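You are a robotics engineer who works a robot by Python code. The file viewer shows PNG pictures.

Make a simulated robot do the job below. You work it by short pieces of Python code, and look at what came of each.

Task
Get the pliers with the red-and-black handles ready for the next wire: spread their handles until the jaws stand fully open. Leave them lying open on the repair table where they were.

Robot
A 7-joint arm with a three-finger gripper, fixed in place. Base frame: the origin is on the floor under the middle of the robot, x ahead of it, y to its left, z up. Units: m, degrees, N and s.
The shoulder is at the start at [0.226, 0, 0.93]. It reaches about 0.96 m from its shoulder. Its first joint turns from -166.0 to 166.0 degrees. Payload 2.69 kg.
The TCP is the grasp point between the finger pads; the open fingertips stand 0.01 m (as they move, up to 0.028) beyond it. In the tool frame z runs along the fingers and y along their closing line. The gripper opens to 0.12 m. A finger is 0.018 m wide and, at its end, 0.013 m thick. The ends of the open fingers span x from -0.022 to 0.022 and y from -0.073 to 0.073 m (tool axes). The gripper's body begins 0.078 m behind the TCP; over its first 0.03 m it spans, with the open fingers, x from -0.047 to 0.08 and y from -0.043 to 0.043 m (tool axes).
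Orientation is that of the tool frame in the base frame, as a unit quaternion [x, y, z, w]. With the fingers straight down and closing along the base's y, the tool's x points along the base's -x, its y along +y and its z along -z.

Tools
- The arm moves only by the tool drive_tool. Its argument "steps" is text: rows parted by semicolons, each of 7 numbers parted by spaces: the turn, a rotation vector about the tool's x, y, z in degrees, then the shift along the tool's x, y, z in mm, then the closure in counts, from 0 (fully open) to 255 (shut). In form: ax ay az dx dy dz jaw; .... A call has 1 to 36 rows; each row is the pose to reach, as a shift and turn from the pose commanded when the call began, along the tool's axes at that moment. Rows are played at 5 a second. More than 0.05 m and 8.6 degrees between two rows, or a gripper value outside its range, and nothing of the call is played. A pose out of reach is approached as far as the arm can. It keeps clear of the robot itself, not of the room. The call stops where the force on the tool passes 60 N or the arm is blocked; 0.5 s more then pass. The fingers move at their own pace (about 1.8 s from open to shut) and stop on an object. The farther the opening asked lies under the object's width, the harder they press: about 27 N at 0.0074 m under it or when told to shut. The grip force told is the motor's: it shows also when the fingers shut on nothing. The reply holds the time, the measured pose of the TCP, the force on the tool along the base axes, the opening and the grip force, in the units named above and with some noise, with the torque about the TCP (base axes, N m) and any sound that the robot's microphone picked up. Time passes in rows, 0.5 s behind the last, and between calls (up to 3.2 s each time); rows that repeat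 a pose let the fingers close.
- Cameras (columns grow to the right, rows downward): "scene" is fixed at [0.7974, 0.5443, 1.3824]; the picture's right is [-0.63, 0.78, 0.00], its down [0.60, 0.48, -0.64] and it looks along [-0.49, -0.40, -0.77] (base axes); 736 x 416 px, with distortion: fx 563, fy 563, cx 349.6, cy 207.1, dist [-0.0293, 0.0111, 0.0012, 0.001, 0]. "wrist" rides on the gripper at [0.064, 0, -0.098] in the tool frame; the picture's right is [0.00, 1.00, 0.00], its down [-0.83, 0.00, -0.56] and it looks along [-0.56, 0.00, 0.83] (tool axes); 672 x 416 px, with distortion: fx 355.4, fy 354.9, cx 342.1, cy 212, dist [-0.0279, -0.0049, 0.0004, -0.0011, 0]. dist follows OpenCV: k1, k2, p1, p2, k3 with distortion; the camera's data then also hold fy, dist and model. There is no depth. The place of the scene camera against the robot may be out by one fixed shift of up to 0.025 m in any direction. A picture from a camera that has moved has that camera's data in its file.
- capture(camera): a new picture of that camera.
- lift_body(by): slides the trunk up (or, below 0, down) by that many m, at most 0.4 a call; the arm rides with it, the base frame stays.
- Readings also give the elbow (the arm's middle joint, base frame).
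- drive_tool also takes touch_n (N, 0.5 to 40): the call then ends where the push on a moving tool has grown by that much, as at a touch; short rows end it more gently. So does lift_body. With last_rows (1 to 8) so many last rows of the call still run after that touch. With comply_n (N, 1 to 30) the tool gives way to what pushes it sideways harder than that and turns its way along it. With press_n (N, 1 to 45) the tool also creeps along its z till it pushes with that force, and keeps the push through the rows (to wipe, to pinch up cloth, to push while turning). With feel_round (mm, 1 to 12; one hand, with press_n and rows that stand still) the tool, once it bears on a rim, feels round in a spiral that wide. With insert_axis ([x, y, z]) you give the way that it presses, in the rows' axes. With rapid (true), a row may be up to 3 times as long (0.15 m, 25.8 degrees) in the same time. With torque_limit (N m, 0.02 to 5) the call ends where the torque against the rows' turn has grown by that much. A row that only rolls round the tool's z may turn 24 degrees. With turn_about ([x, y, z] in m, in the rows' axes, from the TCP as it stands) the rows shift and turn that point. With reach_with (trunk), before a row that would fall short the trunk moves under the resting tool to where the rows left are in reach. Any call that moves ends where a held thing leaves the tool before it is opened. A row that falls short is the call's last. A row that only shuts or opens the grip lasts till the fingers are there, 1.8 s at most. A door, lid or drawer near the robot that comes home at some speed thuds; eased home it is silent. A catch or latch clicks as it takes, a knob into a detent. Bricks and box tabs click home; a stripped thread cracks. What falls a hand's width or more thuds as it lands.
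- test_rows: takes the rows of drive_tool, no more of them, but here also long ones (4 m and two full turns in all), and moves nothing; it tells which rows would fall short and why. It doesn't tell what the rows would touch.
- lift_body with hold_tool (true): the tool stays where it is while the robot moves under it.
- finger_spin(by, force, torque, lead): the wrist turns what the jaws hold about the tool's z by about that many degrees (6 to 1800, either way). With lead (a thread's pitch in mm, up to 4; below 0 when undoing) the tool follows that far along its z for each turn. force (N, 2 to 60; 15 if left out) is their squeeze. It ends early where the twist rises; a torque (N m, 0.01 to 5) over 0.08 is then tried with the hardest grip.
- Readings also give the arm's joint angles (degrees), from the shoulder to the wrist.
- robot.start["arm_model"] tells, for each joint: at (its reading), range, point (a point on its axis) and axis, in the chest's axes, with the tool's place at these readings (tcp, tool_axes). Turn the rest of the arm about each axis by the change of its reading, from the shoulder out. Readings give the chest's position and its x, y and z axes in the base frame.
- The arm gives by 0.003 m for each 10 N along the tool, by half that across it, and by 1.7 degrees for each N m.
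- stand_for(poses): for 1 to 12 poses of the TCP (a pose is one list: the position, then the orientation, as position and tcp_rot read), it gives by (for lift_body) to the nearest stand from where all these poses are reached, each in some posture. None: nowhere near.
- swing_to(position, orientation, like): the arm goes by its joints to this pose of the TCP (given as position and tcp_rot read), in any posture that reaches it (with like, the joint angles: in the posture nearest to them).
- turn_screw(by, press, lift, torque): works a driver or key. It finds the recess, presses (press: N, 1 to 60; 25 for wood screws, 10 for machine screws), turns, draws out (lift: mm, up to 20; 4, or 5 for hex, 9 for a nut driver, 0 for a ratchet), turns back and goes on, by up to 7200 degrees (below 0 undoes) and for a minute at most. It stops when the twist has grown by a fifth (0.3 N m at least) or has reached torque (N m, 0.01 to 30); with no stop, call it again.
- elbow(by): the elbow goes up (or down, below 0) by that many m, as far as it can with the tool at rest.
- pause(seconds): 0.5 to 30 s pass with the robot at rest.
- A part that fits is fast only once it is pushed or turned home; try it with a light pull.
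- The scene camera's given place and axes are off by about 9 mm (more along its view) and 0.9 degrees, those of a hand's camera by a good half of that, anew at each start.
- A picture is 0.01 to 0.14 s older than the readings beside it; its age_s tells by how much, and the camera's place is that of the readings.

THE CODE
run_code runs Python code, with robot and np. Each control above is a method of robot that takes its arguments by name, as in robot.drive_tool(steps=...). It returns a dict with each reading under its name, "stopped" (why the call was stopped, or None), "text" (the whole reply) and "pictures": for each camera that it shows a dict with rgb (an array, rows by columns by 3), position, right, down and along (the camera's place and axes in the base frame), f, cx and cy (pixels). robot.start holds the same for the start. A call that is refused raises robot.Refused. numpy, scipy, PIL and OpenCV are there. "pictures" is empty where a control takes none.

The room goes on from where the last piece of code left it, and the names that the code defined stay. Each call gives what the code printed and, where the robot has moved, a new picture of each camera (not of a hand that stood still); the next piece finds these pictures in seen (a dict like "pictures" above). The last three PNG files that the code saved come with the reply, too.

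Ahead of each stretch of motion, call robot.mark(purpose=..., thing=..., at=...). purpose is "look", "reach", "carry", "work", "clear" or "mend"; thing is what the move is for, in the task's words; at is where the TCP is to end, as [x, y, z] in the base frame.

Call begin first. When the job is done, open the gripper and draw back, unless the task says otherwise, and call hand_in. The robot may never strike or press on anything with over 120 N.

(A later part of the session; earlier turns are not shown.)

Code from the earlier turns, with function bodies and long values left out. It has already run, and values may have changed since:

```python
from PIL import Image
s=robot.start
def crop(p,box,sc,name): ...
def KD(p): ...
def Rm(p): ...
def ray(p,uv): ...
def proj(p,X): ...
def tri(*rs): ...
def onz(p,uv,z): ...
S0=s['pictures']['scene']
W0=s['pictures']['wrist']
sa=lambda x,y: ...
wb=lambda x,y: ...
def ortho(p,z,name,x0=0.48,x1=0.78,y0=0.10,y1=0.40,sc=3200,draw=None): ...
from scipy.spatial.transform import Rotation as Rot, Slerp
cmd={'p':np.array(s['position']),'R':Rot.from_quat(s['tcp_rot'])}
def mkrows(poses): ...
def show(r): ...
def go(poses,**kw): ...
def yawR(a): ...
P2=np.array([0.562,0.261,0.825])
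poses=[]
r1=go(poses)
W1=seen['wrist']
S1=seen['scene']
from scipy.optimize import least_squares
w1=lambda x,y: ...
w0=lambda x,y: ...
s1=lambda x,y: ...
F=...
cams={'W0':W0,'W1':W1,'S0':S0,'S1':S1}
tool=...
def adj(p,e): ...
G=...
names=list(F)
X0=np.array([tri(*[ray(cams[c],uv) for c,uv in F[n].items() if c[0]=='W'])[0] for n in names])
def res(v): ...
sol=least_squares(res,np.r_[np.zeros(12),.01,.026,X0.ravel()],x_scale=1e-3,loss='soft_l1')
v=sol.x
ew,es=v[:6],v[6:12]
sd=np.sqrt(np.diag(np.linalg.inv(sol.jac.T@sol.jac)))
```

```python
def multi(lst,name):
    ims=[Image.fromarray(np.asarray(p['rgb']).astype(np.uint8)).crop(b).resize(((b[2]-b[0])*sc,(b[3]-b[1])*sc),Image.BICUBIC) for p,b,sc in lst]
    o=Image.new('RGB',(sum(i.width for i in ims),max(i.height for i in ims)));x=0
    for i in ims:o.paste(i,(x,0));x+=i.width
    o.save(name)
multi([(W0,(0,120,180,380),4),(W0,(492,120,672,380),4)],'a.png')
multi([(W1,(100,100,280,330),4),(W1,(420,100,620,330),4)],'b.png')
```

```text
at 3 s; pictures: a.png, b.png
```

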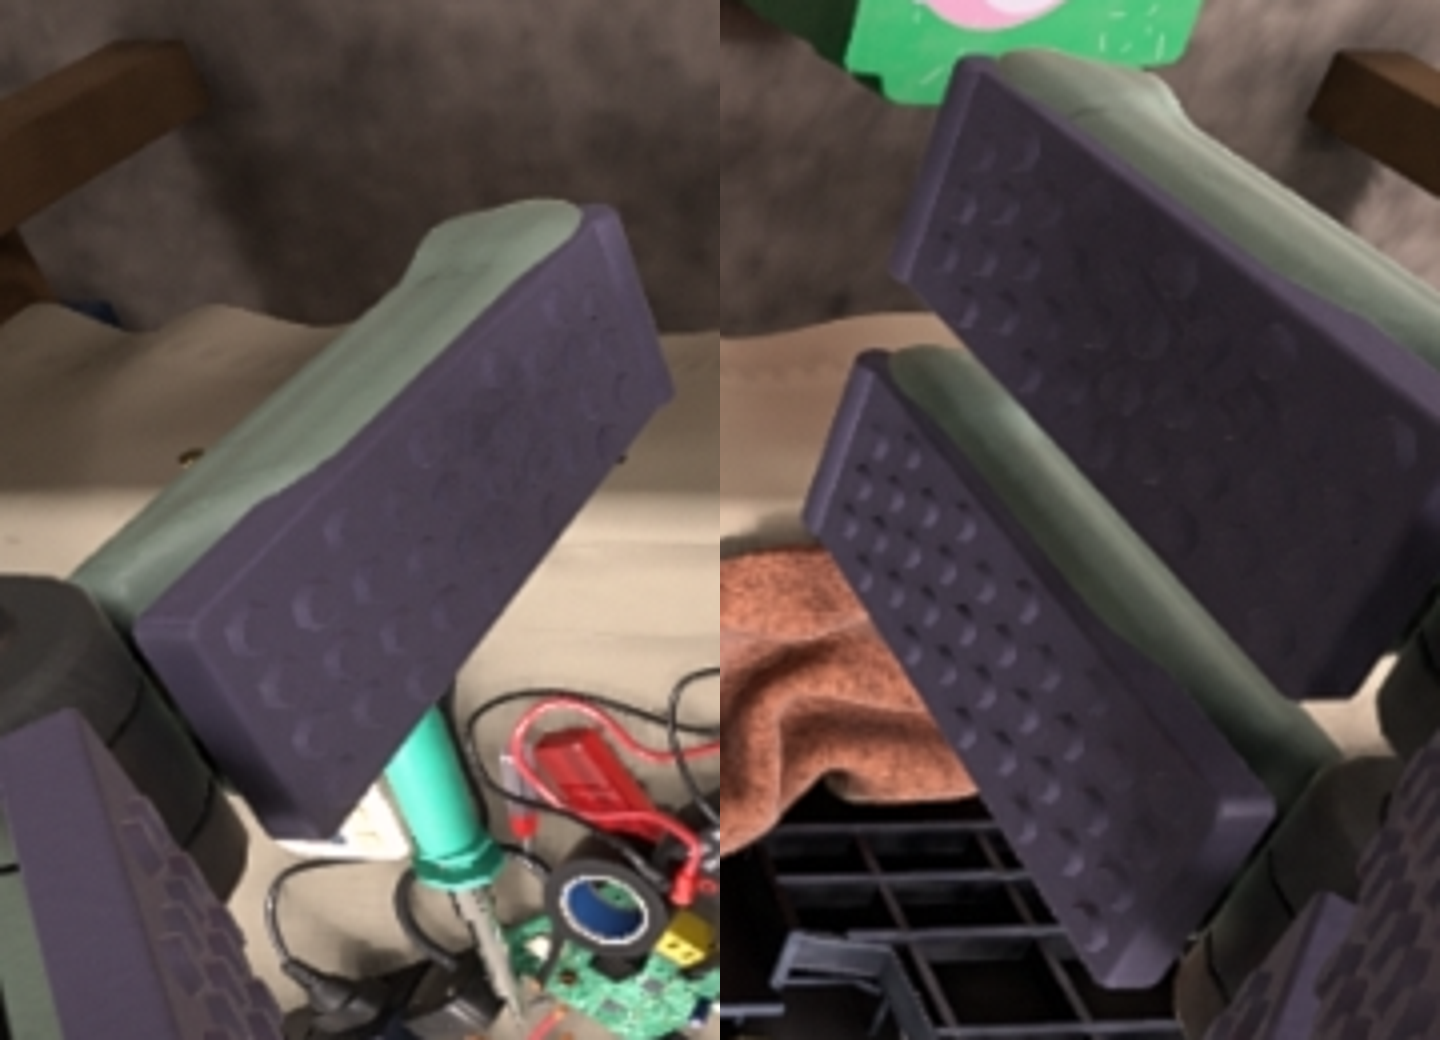

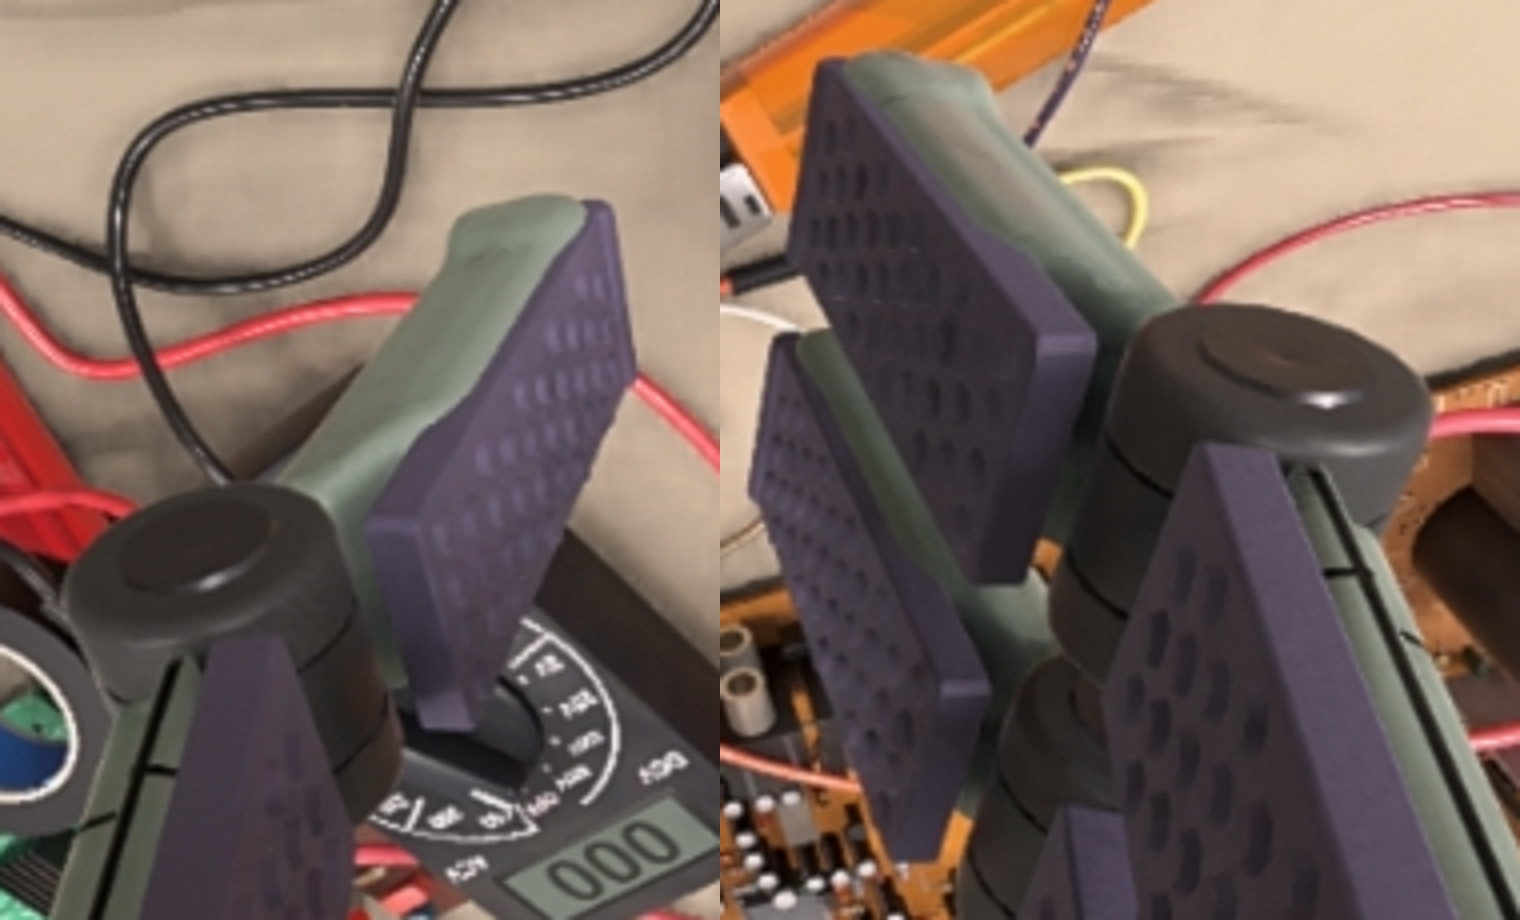

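```python
aL=lambda x,y:(x/4-.5,120+y/4-.5);aR=lambda x,y:(492+(x-720)/4-.5,120+y/4-.5)
bL=lambda x,y:(100+x/4-.5,100+y/4-.5);bR=lambda x,y:(420+(x-720)/4-.5,100+y/4-.5)
# cam, finger centre x, edge sign, side, base?, uv
G=[('W0',0,1,-1,0,aL(612,205)),('W0',0,-1,-1,0,aL(676,395)),('W0',0,1,-1,1,aL(198,628)),('W0',0,-1,-1,1,aL(335,838)),
('W0',.013,1,1,0,aR(960,57)),('W0',.013,-1,1,0,aR(890,272)),('W0',-.013,1,1,0,aR(862,350)),('W0',-.013,-1,1,0,aR(803,520)),('W0',-.013,1,1,1,aR(1222,803)),('W0',-.013,-1,1,1,aR(1105,988)),
('W1',0,1,-1,0,bL(608,202)),('W1',0,-1,-1,0,bL(637,378)),('W1',0,1,-1,1,bL(420,520)),('W1',0,-1,-1,1,bL(472,728)),
('W1',.013,1,1,0,bR(818,60)),('W1',.013,-1,1,0,bR(787,252)),('W1',.013,1,1,1,bR(1037,338)),('W1',.013,-1,1,1,bR(978,583)),
('W1',-.013,1,1,0,bR(776,335)),('W1',-.013,-1,1,0,bR(749,492)),('W1',-.013,1,1,1,bR(940,686)),('W1',-.013,-1,1,1,bR(893,858)),
('S1',0,-1,-1,0,s1(281,481)),('S1',0,1,-1,0,s1(349,416)),('S0',0,-1,-1,0,(470+153/5-.5,249/5-.5)),('S0',-.013,-1,1,0,(470+609/5-.5,490/5-.5))]
def res(v):
    ew,es,g=v[:6],v[6:12],v[12:20];X=v[32:].reshape(-1,3);tn=v[20:32].reshape(2,6)
    d=g[:2];h=g[2:4];t=g[4:6];L=g[6];hw=g[7]
    C={k:adj(p,ew if k[0]=='W' else es) for k,p in cams.items()}
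    Cn={k:(adj(p,tn[int(k[1])]) if k[0]=='W' else p) for k,p in C.items()}
    r=[]
    for n,x in zip(names,X):
        for c,uv in F[n].items(): r+=list((proj(Cn[c],x)[0]-uv)/0.5)
    for c,x,e,sg,b,uv in G:
        i=int(c[1]);p,R=tool[c[1]]
        P=[x+e*hw,sg*(h[i]+b*L*np.sin(t[i])),d[i]-b*L*np.cos(t[i])]
        r+=list((proj(C[c],p+R.apply(P))[0]-uv)/1.0)
    r+=list(ew[:3]/[.003,.003,.005])+list(ew[3:]/np.radians(.35))+list(es[:3]/.012)+list(es[3:]/np.radians(.6))+[(d[0]-.01)/.001,(hw-.0087)/.0005]
    r+=list((tn/np.r_[[.0004]*3,[.0015]*3]).ravel())
    return np.array(r)
sol=least_squares(res,np.r_[np.zeros(12),.01,.026,.06,.032,0,0,.035,.009,np.zeros(12),X0.ravel()],x_scale=1e-3,loss='soft_l1')
v=sol.x;ew,es=v[:6],v[6:12]
print(ew[:3],np.degrees(ew[3:]),es[:3],np.degrees(es[3:]),v[12:20]);print(np.round(res(v),1))
sd=np.sqrt(np.diag(np.linalg.inv(sol.jac.T@sol.jac)));print(sd[:20])
for n,a,b,c in zip(names,X0,v[32:].reshape(-1,3),sd[32:].reshape(-1,3)):print(n,a,b,c)
for k in '01':
    p,R=tool[k];print(R.inv().apply(cams['W'+k]['position']-p))
```

```text
[ 0.0013 -0.0015  0.0088] [-0.5683 -0.4764 -0.3025] [-0.0019  0.0114 -0.0041] [-0.4332 -0.4288 -0.3163] [0.0097 0.0221 0.0605 0.0324 0.0473 0.0341 0.046  0.0088]
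[ 0.2  0.1 -0.5 -0.2  0.1  0.1 -0.2 -0.1 -0.5  0.2  0.   0.1  1.   0.4
 -0.1  0.  -0.2  0.1  0.2  0.2 -0.1  0.1  0.2 -0.1  0.  -0.   0.4 -0.3
 -0.1  0.1 -0.8 -0.3 -0.1 -0.1  0.3  0.3 -0.1 -0.   0.1  0.   0.1 -0.3
 -0.3 -0.2  0.1 -0.4  0.2  0.5 -0.5 -0.   0.   0.  -0.  -0.  -0.  -0.
  0.   0.   0.1  0.2 -0.2 -0.4  0.   0.  -0.  -0.   0.  -0.1 -0.   0.1
 -0.1  0.  -0.2  0.1 -0.5  0.2  1.1  0.4  0.1  0.1 -0.2 -0.1 -0.3 -0.3
  0.8  0.7  2.4  2.1  1.4  0.1  1.  -0.3  0.7  0.5  0.9  2.2  0.6 -0.1
  0.   2.1  0.6 -0.2  1.5 -0.3  0.5 -2.2 -0.7 -0.8 -1.4 -1.5 -2.2 -0.1
 -0.8  0.1 -0.1 -0.8 -0.3 -0.3  0.5  0.1 -2.6  0.7 -1.  -0.3 -0.8 -0.8
 -0.4 -0.2 -1.8  1.2 -0.4 -0.7 -0.2 -0.5 -0.2  0.5  0.2 -0.2  0.4 -0.5
  1.8 -1.6 -1.4 -0.9 -0.2  0.9 -0.3 -0.7 -0.7 -0.5 -0.3  0.2 -0.3  0.3
 -0.2 -1.2 -1.  -0.   0.1 -0.3  0.   0.2  0.   0.2]
[0.0004 0.0008 0.0012 0.0041 0.0032 0.0015 0.0065 0.0064 0.0021 0.0091
 0.009  0.0025 0.001  0.0011 0.0005 0.0003 0.0087 0.0062 0.0005 0.0001]
Lend [0.5652 0.2368 0.7041] [0.5667 0.2366 0.7087] [0.001  0.0007 0.0021]
Rend [0.567  0.2769 0.7048] [0.5689 0.2752 0.7084] [0.0009 0.0006 0.002 ]
pivot [0.7115 0.2547 0.7032] [0.7011 0.2549 0.7148] [0.0013 0.0009 0.002 ]
hole1 [0.7296 0.2553 0.7028] [0.7171 0.2557 0.7153] [0.0013 0.0009 0.002 ]
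hole2 [0.7403 0.2558 0.7034] [0.7283 0.2562 0.7151] [0.0013 0.0009 0.002 ]
whiteEnd [0.667  0.2191 0.6934] [0.6579 0.2217 0.7066] [0.0012 0.0009 0.0021]
shrinkA [0.6123 0.3145 0.6996] [0.6128 0.3118 0.7034] [0.0009 0.0007 0.0018]
nailA [0.6328 0.3091 0.6973] [0.6322 0.3065 0.7016] [0.001  0.0007 0.0019]
nailB [0.6448 0.3171 0.6968] [0.6435 0.3142 0.7019] [0.001  0.0008 0.0019]
redEnd [0.8087 0.231  0.6865] [0.7876 0.2335 0.7037] [0.0057 0.0013 0.0044]
cap [0.6862 0.2851 0.7285] [0.68   0.2837 0.7356] [0.0022 0.0008 0.0026]
rca1 [0.6861 0.3221 0.7091] [0.683  0.319  0.7138] [0.002  0.0009 0.0025]
rca2 [0.6858 0.3221 0.7216] [0.6829 0.3192 0.7258] [0.0019 0.0009 0.0023]
text [0.6178 0.2324 0.7092] [0.6145 0.2335 0.7177] [0.0009 0.0007 0.0019]
lighterC [0.597  0.2992 0.7052] [0.5974 0.2966 0.7097] [0.0009 0.0007 0.0018]
Lred [0.6417 0.2449 0.699 ] [0.6371 0.2452 0.7082] [0.0017 0.0008 0.0027]
orangeApex [0.6568 0.2626 0.7081] [0.6517 0.2624 0.7169] [0.0023 0.0008 0.0032]
[ 0.065  -0.0022 -0.0969]
[ 0.064  -0.0015 -0.0996]
at 3 s; pictures: none, as the robot has not moved
```

```python
W1c=adj(adj(W1,ew),v[26:32]);S0c=adj(S0,es)
ortho(W1c,0.709,'a.png',0.52,0.80,0.12,0.38,4000);ortho(S0c,0.709,'b.png',0.52,0.80,0.12,0.38,4000);
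for nm,L in {'Lin':[(422,125),(430,190),(443,250),(428,350),(428,450),(445,560),(470,622)],'Rin':[(666,140),(660,210),(642,280),(656,370),(655,470),(648,570),(636,640)],'Rout':[(750,140),(788,285),(775,400),(765,540)]}.items():
    print(nm,[onz(W1c,w1(*u),.709)[:2] for u in L])
print('lighter',onz(W1c,w1(810,290),.704),onz(W1c,w1(818,315),.709),'board',onz(W1c,w1(682,940),.704),'meter',onz(W1c,w1(348,1030),.701),onz(W1c,w1(338,1145),.72),onz(W1c,w1(58,757),.701))
```

```text
Lin [array([0.5672, 0.2416]), array([0.575 , 0.2422]), array([0.5825, 0.2435]), array([0.5957, 0.2412]), array([0.6099, 0.2407]), array([0.6266, 0.2423]), array([0.6365, 0.2455])]
Rin [array([0.5688, 0.2702]), array([0.5773, 0.2698]), array([0.5862, 0.2679]), array([0.5983, 0.27  ]), array([0.6126, 0.2703]), array([0.6279, 0.2699]), array([0.6393, 0.2686])]
Rout [array([0.5687, 0.2801]), array([0.5867, 0.2858]), array([0.6023, 0.2853]), array([0.623 , 0.2855])]
lighter [0.5894 0.2893 0.704 ] [0.5906 0.2899 0.709 ] board [0.7007 0.2778 0.704 ] meter [0.725  0.2221 0.701 ] [0.732 0.222 0.72 ] [0.6668 0.1816 0.701 ]
at 3 s; pictures: a.png, b.png
```

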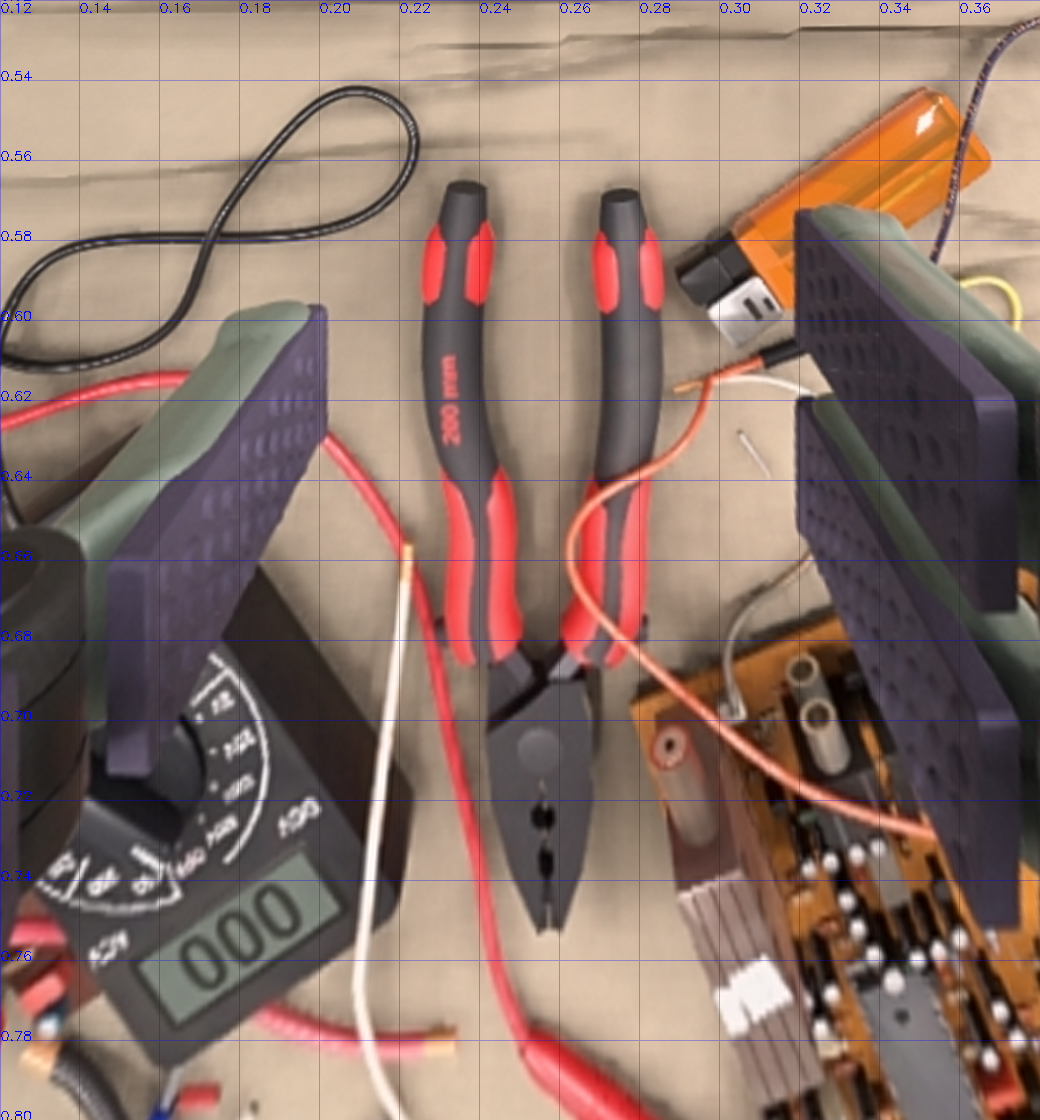

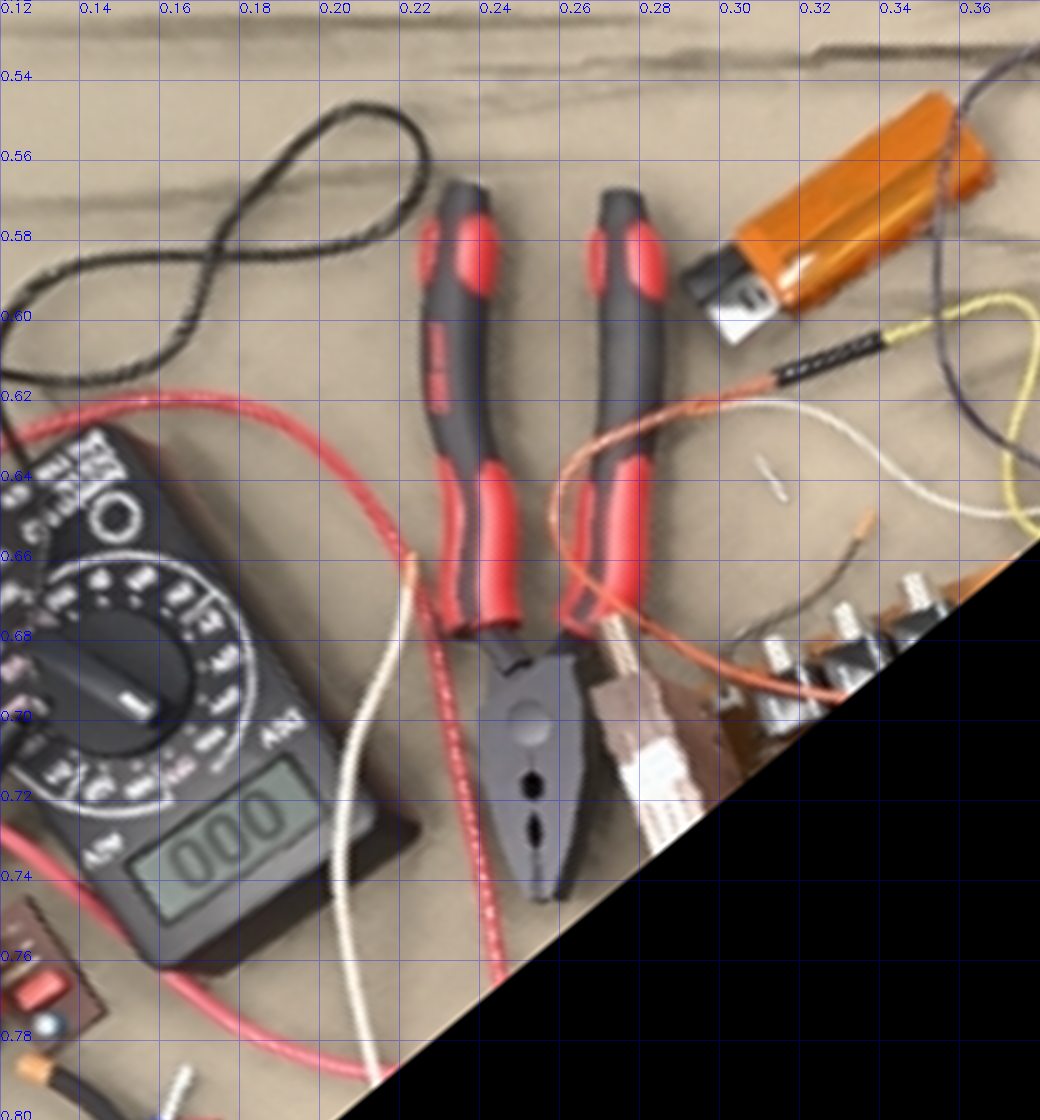

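```python
cs=[robot.capture(camera='wrist') for i in range(6)]
for c in cs: print(c.get('clock'),c.get('position'),c.get('tcp_rot'),c.get('contact_force'),c.get('width'),c['pictures']['wrist']['position'],c['pictures']['wrist']['along'])
```

```text
None None None None None [0.4989 0.2578 0.9238] [ 0.5553  0.0051 -0.8316]
None None None None None [0.4989 0.2578 0.9238] [ 0.5553  0.0051 -0.8316]
None None None None None [0.4989 0.2578 0.9238] [ 0.5553  0.0051 -0.8316]
None None None None None [0.4989 0.2578 0.9238] [ 0.5553  0.0051 -0.8316]
None None None None None [0.4989 0.2578 0.9238] [ 0.5553  0.0051 -0.8316]
None None None None None [0.4989 0.2578 0.9238] [ 0.5553  0.0051 -0.8316]
at 3 s; pictures: none, as the robot has not moved
```

```python
Pa=cmd['p'].copy();Pb=np.array([0.605,0.2555,0.760]);Pm=np.array([0.603,0.2558,0.805])
N=8;poses=[]
for i in range(1,N+1):
    t=i/N;u=t*t*(3-2*t)
    poses.append(((1-u)**2*Pa+2*u*(1-u)*Pm+u*u*Pb,yawR(0),min(255,120+135*t*1.35)))
robot.mark(purpose='reach',thing='pliers with the red-and-black handles',at=[0.605,0.255,0.729])
r2=go(poses)
```

```text
{'stopped': None, 'clock': 5.4, 'position': [0.6056, 0.2532, 0.7597], 'tcp_rot': [-0.001, 1.0, 0.001, -0.002], 'contact_force': [-0.6, 0.8, -0.2], 'wrist_torque': [-0.03, -0.04, 0.0], 'width': 0.0002, 'finger_force': 22.0, 'joint angles': [22.8, 96.9, -84.7, 111.9, -81.4, 92.2, -90.5], 'elbow': [0.5687, -0.1062, 0.9757], "joints allow a turn about the tool's z of": [270.0, -80.0], 'trunk travel left (down, up)': [-0.507, 0.106], 'chest position': [0.1266, 0.0006, 0.9297]}
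at 5 s; pictures: scene, wrist
```

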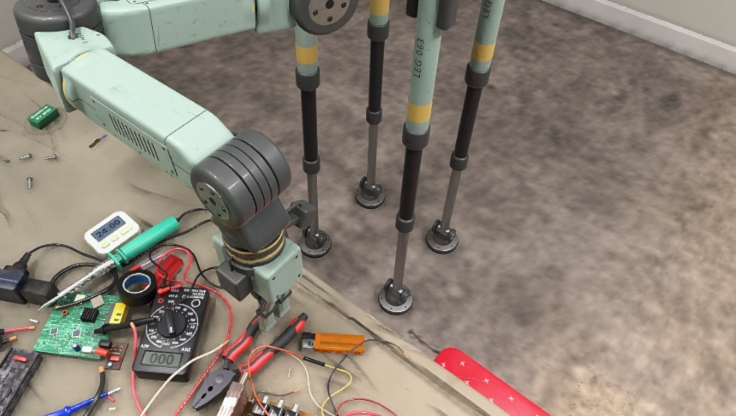

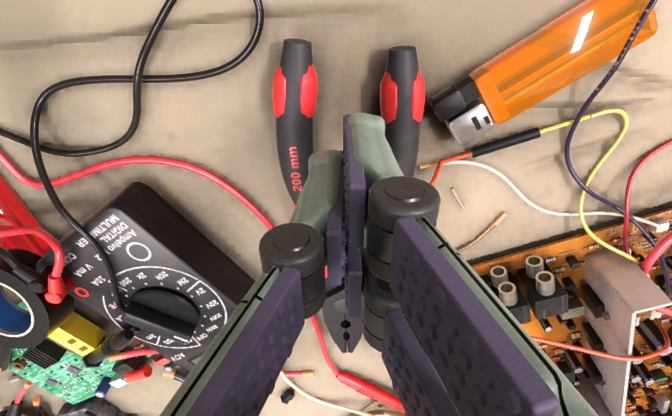

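```python
W2=seen['wrist'];S2=seen['scene'];print(W2['position'],W2['along'],W2['right'])
W2c=adj(W2,ew)
crop(W2,(250,20,550,230),4,'a.png')
ortho(W2c,0.709,'b.png',0.52,0.80,0.12,0.38,4000);
for n,x in zip(names,v[32:].reshape(-1,3)): print(n,(proj(W2c,x)[0]+.5-[250,20])*4)
p2=np.array(r2['position']);R2=Rot.from_quat(r2['tcp_rot'])
print(R2.inv().apply(W2['position']-p2))
for d in(.02,.024,.028):print(d,(proj(W2c,p2+R2.apply([[.022,0,d],[.022,.013,d],[.009,-.013,d]]))+.5-[250,20])*4)
```

```text
[0.541  0.2532 0.858 ] [ 0.5512  0.0045 -0.8344] [-0.0056  1.      0.0017]
Lend [185.4127 108.8401]
Rend [603.4277 137.4246]
pivot [ 374.4016 1155.1008]
hole1 [ 379.0344 1231.2149]
hole2 [ 381.3843 1277.3899]
whiteEnd [118.2971 875.6789]
shrinkA [884.8849 550.2623]
nailA [804.7375 689.5217]
nailB [850.6919 768.2088]
redEnd [ 253.4217 1425.61  ]
cap [ 614.104  1173.6259]
rca1 [ 852.7849 1061.943 ]
rca2 [ 879.5127 1129.5808]
text [175.3484 616.3217]
lighterC [786.8408 438.3967]
Lred [296.9691 748.0047]
orangeApex [440.3141 890.8442]
[ 0.065   0.0003 -0.098 ]
0.02 [[361.6807 403.0336]
 [524.8409 404.3699]
 [208.4298 550.4114]]
0.024 [[362.4128 386.1379]
 [520.9062 387.4304]
 [213.2368 530.5167]]
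0.028 [[363.1039 370.1853]
 [517.1886 371.4366]
 [217.7935 511.6653]]
at 5 s; pictures: a.png, b.png
```

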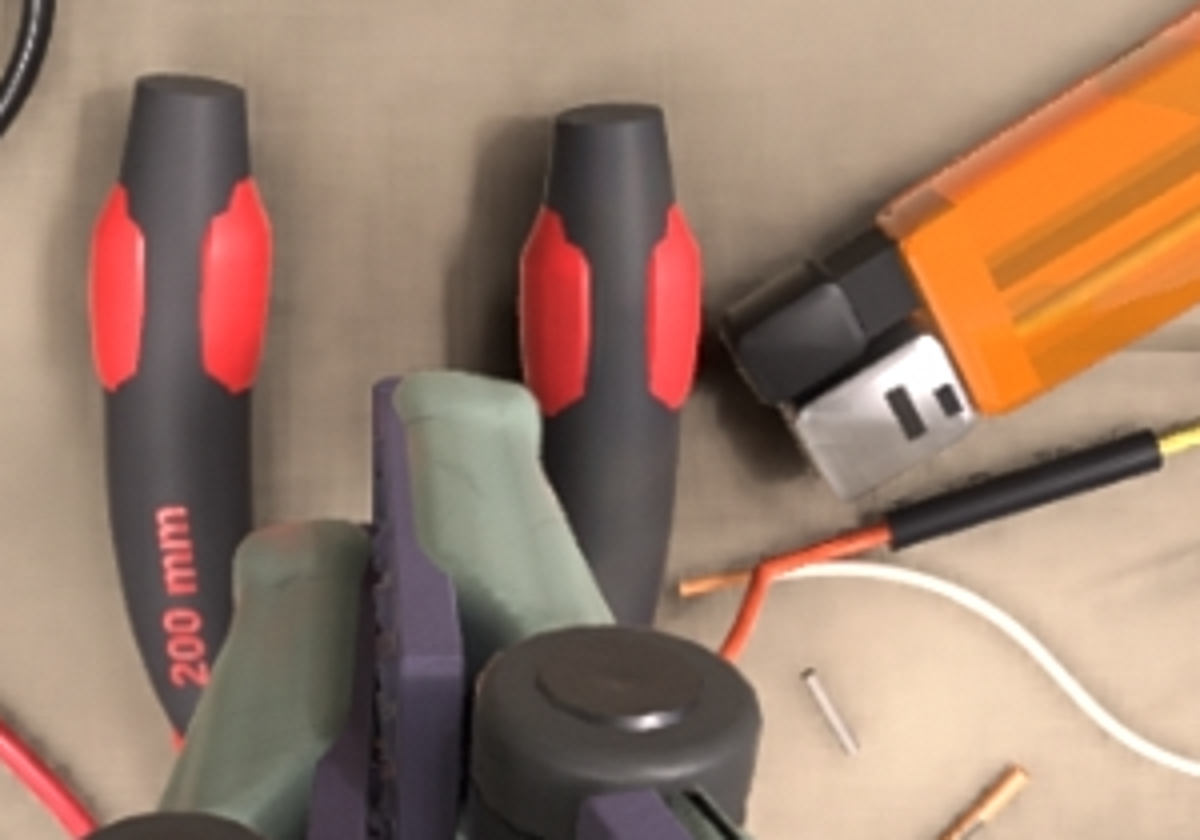

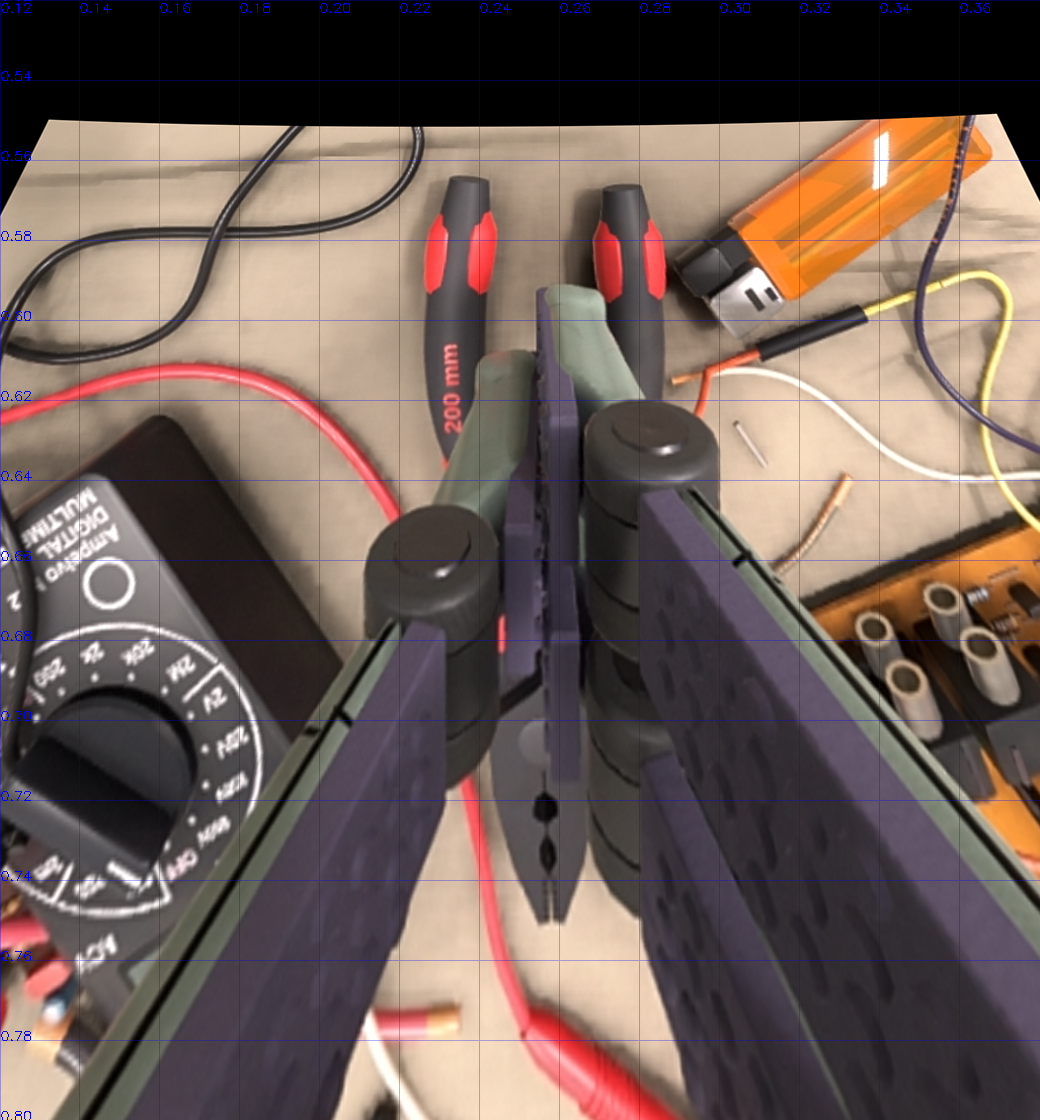

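```python
w2=lambda x,y:(250+x/4-.5,20+y/4-.5)
for n,uv in dict(Lend=(190,85),Rend=(609,113),shrinkA=(890,531),nailA=(808,674),nailB=(855,752),text=(180,596),lighterC=(794,423)).items(): F[n]['W2']=w2(*uv)
for n,P in dict(hole1=(0.52+808/4000,0.12+545/4000),hole2=(0.52+852/4000,0.12+548/4000),rca1=(0.52+630/4000,0.12+873/4000),rca2=(0.52+678/4000,0.12+905/4000)).items(): F[n]['W2']=tuple(proj(W2c,np.array([*P,.709]))[0])
cams['W2']=W2;tool['2']=(p2,R2)
def res(v):
    ew,es,g=v[:6],v[6:12],v[12:20];X=v[38:].reshape(-1,3);tn=v[20:38].reshape(3,6)
    d=g[:2];h=g[2:4];t=g[4:6];L=g[6];hw=g[7]
    C={k:adj(p,ew if k[0]=='W' else es) for k,p in cams.items()}
    Cn={k:(adj(p,tn[int(k[1])]) if k[0]=='W' else p) for k,p in C.items()}
    r=[]
    for n,x in zip(names,X):
        for c,uv in F[n].items(): r+=list((proj(Cn[c],x)[0]-uv)/0.4)
    for c,x,e,sg,b,uv in G:
        i=int(c[1]);p,R=tool[c[1]]
        if c[0]=='W': p=cams[c]['position']-R.apply([.0647,-.0011,-.0982])
        P=[x+e*hw,sg*(h[i]+b*L*np.sin(t[i])),d[i]-b*L*np.cos(t[i])]
        r+=list((proj(C[c],p+R.apply(P))[0]-uv)/1.0)
    r+=list(ew[:3]/[.003,.003,.005])+list(ew[3:]/np.radians(.35))+list(es[:3]/.012)+list(es[3:]/np.radians(.6))+[(d[0]-.01)/.001,(hw-.0087)/.0005]
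    r+=list((tn/np.r_[[.001]*3,[.003]*3]).ravel())
    return np.array(r)
sol=least_squares(res,np.r_[v[:20],np.zeros(18),v[32:]],x_scale=1e-3,loss='soft_l1')
v2=sol.x;ew2,es2=v2[:6],v2[6:12]
print(ew2[:3],np.degrees(ew2[3:]),es2[:3],np.degrees(es2[3:]),v2[12:20]);print(np.round(res(v2),1))
sd=np.sqrt(np.diag(np.linalg.inv(sol.jac.T@sol.jac)))
for n,b,c in zip(names,v2[38:].reshape(-1,3),sd[38:].reshape(-1,3)):print(n,b,c)
```

```text
[ 0.0008 -0.0016  0.0102] [-0.2118 -0.5804 -0.2185] [-0.0047  0.0153 -0.0041] [-0.1802 -0.2074 -0.4302] [0.0097 0.0259 0.0605 0.0326 0.0301 0.034  0.0463 0.0088]
[  0.    0.   -0.9  -0.2   0.2   0.   -0.    0.1  -0.4  -0.3   0.1   0.
  -0.8   0.3   0.2  -0.    1.4   0.4  -0.6   0.2  -0.3  -0.1   0.    0.
   0.5  -0.1  -0.3  -0.1   0.4  -0.5   0.1  -0.    0.    0.2   0.5  -0.2
  -0.1  -0.1  -1.   -0.5  -0.2   0.2   0.7  -0.    0.1  -0.2   0.   -0.1
  -0.4   1.    0.3  -0.5  -0.7  -0.2   0.4  -0.5  -0.2   0.2   0.5   0.3
  -0.6  -0.1   0.2  -0.3   0.    0.   -0.   -0.1  -0.   -0.    0.    0.
  41.2 -21.7  -0.2   1.3  -0.8   0.5  41.6 -24.9  -0.5  -0.   -0.6   0.9
  -0.3  -0.2  -0.1  -0.3   0.1  -0.2   0.2   0.3   0.1   2.1  -0.2   0.7
   1.3   0.6  -0.3  -0.9   0.1   0.1  -0.3  -0.2  -0.3  -0.3   1.1   0.8
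   0.6   1.6  -0.2  -0.1  -0.5  -0.4  -0.3   1.4   0.2   0.6   0.1  -1.1
  -0.3   1.2   0.4  -0.5  -0.2  -0.2  -1.   -1.1   0.7   0.   -0.1  -0.8
  -0.4  -0.1   0.8   0.1   0.3  -0.1   0.3   0.2   1.2  -0.1  -1.6   0.4
  -0.3   0.    0.1  -0.5   0.8  -0.6  -0.5   1.   -0.2   0.2  -0.1   0.4
  -0.    0.3   0.1  -0.5   0.3  -0.5   2.   -0.6  -1.7  -0.6  -0.4   1.3
  -0.3  -0.3  -0.3  -0.7  -0.3   0.2  -0.1   0.5  -0.4  -1.    0.2  -0.1
   0.7  -1.3   0.1   0.1  -0.3  -0.5  -0.5   0.5   0.5   0.    0.2   0.5]
Lend [0.5654 0.2361 0.7062] [0.0009 0.0008 0.0018]
Rend [0.5676 0.2747 0.7058] [0.0009 0.0008 0.0018]
pivot [0.7005 0.2542 0.7109] [0.0012 0.001  0.0019]
hole1 [0.7166 0.2549 0.7113] [0.0012 0.0009 0.0019]
hole2 [0.7278 0.2554 0.7109] [0.0012 0.001  0.0019]
whiteEnd [0.6572 0.2209 0.703 ] [0.0012 0.001  0.0019]
shrinkA [0.6119 0.3114 0.7001] [0.0009 0.0008 0.0017]
nailA [0.6316 0.306  0.6981] [0.001  0.0008 0.0018]
nailB [0.6427 0.3137 0.6983] [0.001  0.0008 0.0018]
redEnd [0.7866 0.2327 0.6996] [0.0048 0.0013 0.0039]
cap [0.6787 0.2831 0.7325] [0.0019 0.0009 0.0023]
rca1 [0.6555 0.3223 0.7315] [0.0013 0.0009 0.0019]
rca2 [0.6546 0.3221 0.7421] [0.0014 0.001  0.0019]
text [0.6136 0.2328 0.7143] [0.001  0.0008 0.0018]
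lighterC [0.5968 0.2963 0.7068] [0.0009 0.0008 0.0018]
Lred [0.6358 0.2446 0.7052] [0.0015 0.0009 0.0024]
orangeApex [0.6505 0.2619 0.7138] [0.0021 0.0009 0.0029]
at 5 s; pictures: none, as the robot has not moved
```

```python
Pa=cmd['p'].copy();Pb=np.array([0.605,0.2564,0.7283])
poses=[]
for u,w in zip([.14,.30,.46,.62,.76,.87,.95,1],[.5,1,1,1,1,1,1,1]):
    p=Pa+(Pb-Pa)*[w,w,u];poses.append((p,yawR(0),255))
robot.mark(purpose='reach',thing='pliers with the red-and-black handles',at=Pb.tolist())
r3=go(poses,touch_n=5)
```

```text
{'stopped': None, 'clock': 7.5, 'position': [0.6037, 0.255, 0.7288], 'tcp_rot': [-0.001, 1.0, 0.001, -0.002], 'contact_force': [-0.5, -1.0, 0.4], 'wrist_torque': [0.02, 0.02, -0.04], 'width': 0.0002, 'finger_force': 22.7, 'joint angles': [22.6, 94.8, -88.0, 112.5, -84.5, 89.9, -90.1], 'elbow': [0.5697, -0.1064, 0.9648], "joints allow a turn about the tool's z of": [270.0, -80.0], 'trunk travel left (down, up)': [-0.507, 0.106], 'chest position': [0.1266, 0.0006, 0.9297]}
at 8 s; pictures: scene, wrist
```

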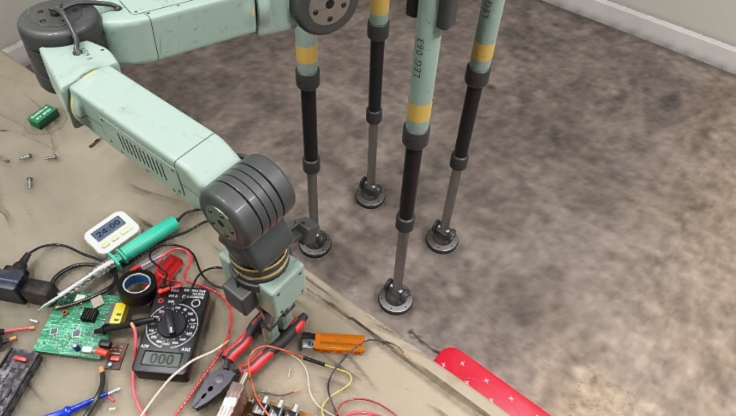

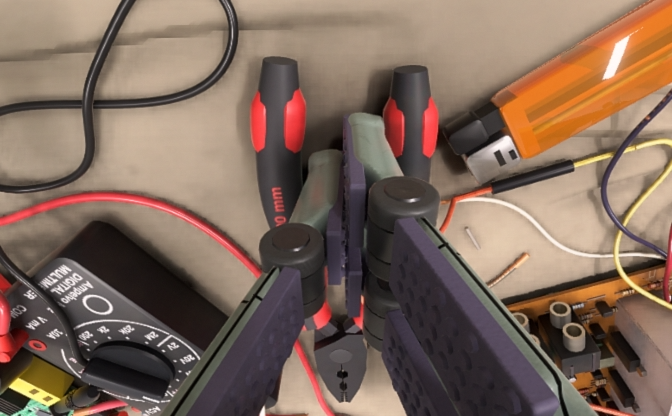

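```python
W3=seen['wrist'];W3c=adj(W3,ew2);print(W3['position'])
crop(W3,(230,40,530,260),4,'a.png')
ortho(W3c,0.706,'b.png',0.52,0.80,0.12,0.38,4000);
p3=np.array(r3['position']);R3=Rot.from_quat(r3['tcp_rot'])
pc=W3['position']-R3.apply([.0647,-.0011,-.0982]);print(pc)
for d in(.024,.026,.028):print(d,(proj(W3c,pc+R3.apply([[.0218,0,d]]))+.5-[250,20])*4)
for n in('nailA','nailB','Lend','Rend'):print(n,(proj(W3c,v2[38:].reshape(-1,3)[names.index(n)])+.5-[230,40])*4)
```

```text
[0.5406 0.2549 0.8266]
[0.6049 0.2563 0.7281]
0.024 [[387.7207 390.4673]]
0.026 [[387.7203 382.383 ]]
0.028 [[387.7198 374.5276]]
nailA [[941.3947 752.9101]]
nailB [[993.3105 837.8965]]
Lend [[194.4148  84.2348]]
Rend [[716.2747 118.2184]]
at 8 s; pictures: a.png, b.png
```

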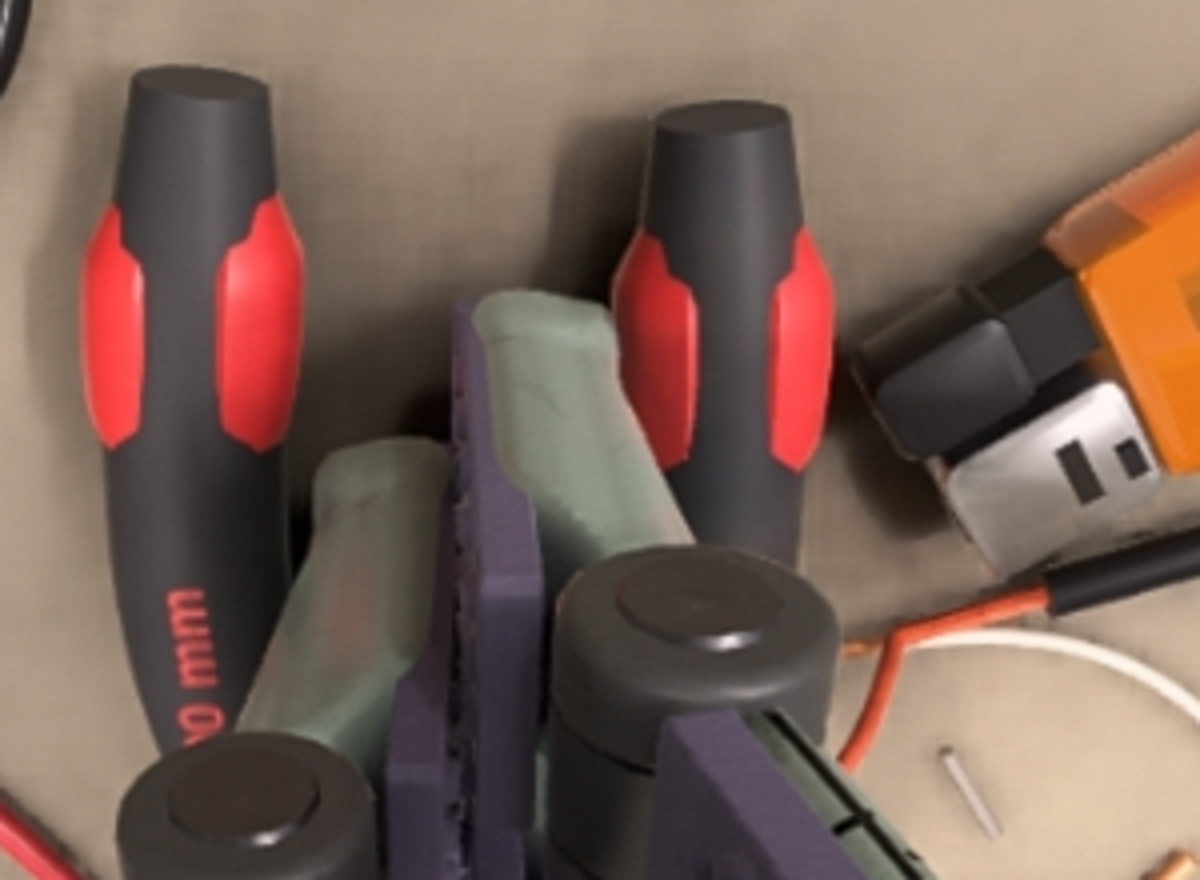

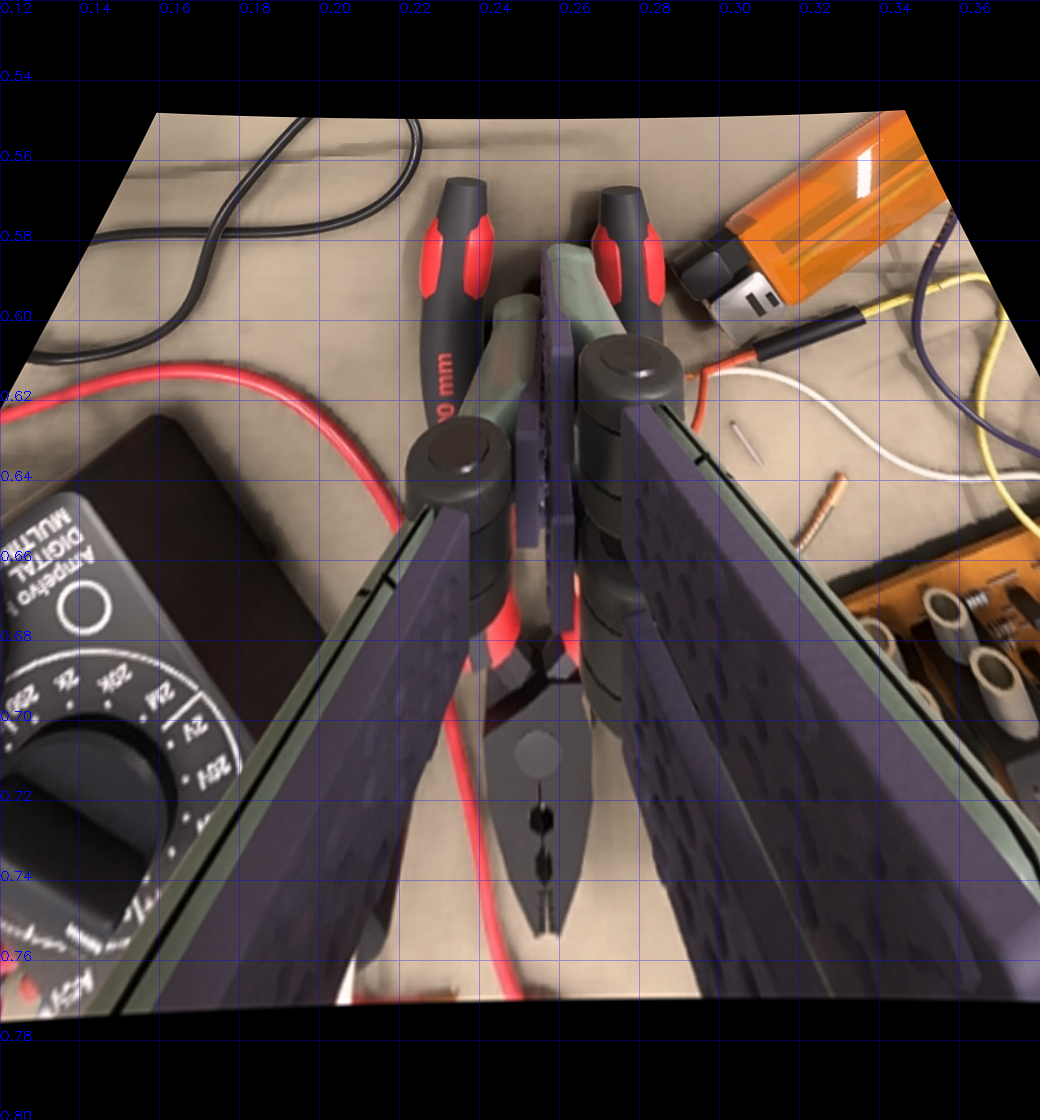

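```python
def dtip(w):
    L=.065;h0=.015;return .028-(L-np.sqrt(L*L-(w/2-h0)**2))
def spread(j):
    w=(255-j)/255*.1203;a=w/0.034*7.5
    B=np.array([0.627-0.06*w,0.2694-0.06*w,0])
    p=B-Rot.from_euler('z',a,degrees=True).apply([0.022,0.013+w/2,0]);p[2]=0.7283-max(0,.028-dtip(max(w,.03)))
    return p,yawR(a),j
poses=[spread(j) for j in range(246,180,-9)]
print(poses[-1][0],poses[-1][2])
robot.mark(purpose='work',thing='handles of the pliers',at=poses[-1][0].tolist())
r4=go(poses,touch_n=12)
```

```text
[0.6071 0.2348 0.7283] 183
{'stopped': None, 'clock': 9.6, 'position': [0.6076, 0.2334, 0.7285], 'tcp_rot': [-0.063, 0.998, 0.001, 0.0], 'contact_force': [-0.1, 2.0, -0.2], 'wrist_torque': [0.0, 0.02, 0.02], 'width': 0.0338, 'finger_force': 0.1, 'joint angles': [26.1, 94.6, -87.7, 114.7, -84.9, 90.1, -98.6], 'elbow': [0.5645, -0.1268, 0.9596], "joints allow a turn about the tool's z of": [280.0, -70.0], 'trunk travel left (down, up)': [-0.507, 0.106], 'chest position': [0.1266, 0.0006, 0.9297]}
at 10 s; pictures: scene, wrist
```

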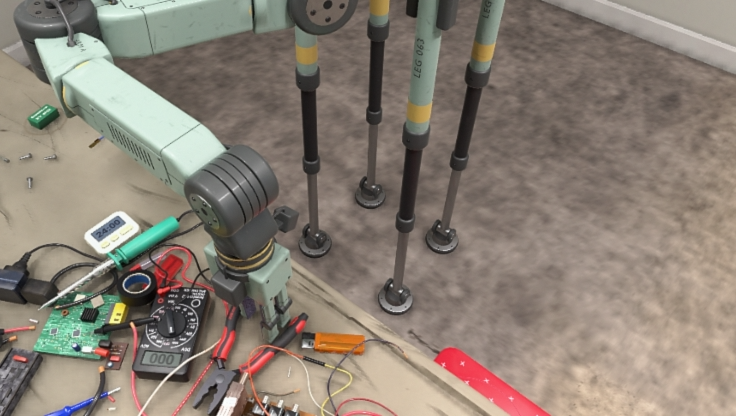

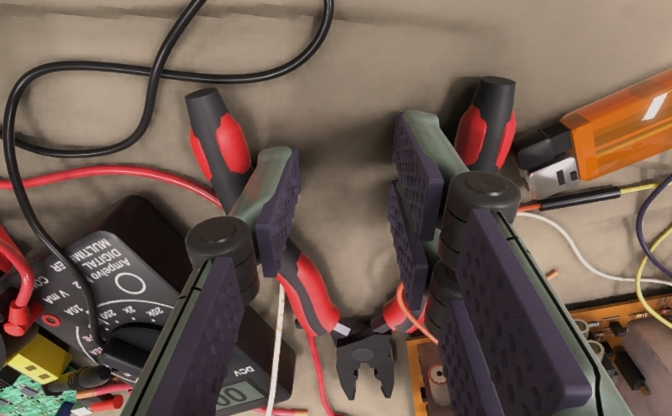

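```python
W4=seen['wrist'];W4c=adj(W4,ew2);S4c=adj(seen['scene'],es2)
ortho(W4c,0.706,'a.png',0.52,0.80,0.12,0.38,4000);ortho(S4c,0.708,'b.png',0.52,0.80,0.12,0.38,4000);
crop(W4,(270,270,460,416),6,'c.png')
```

```text
at 10 s; pictures: a.png, b.png, c.png
```

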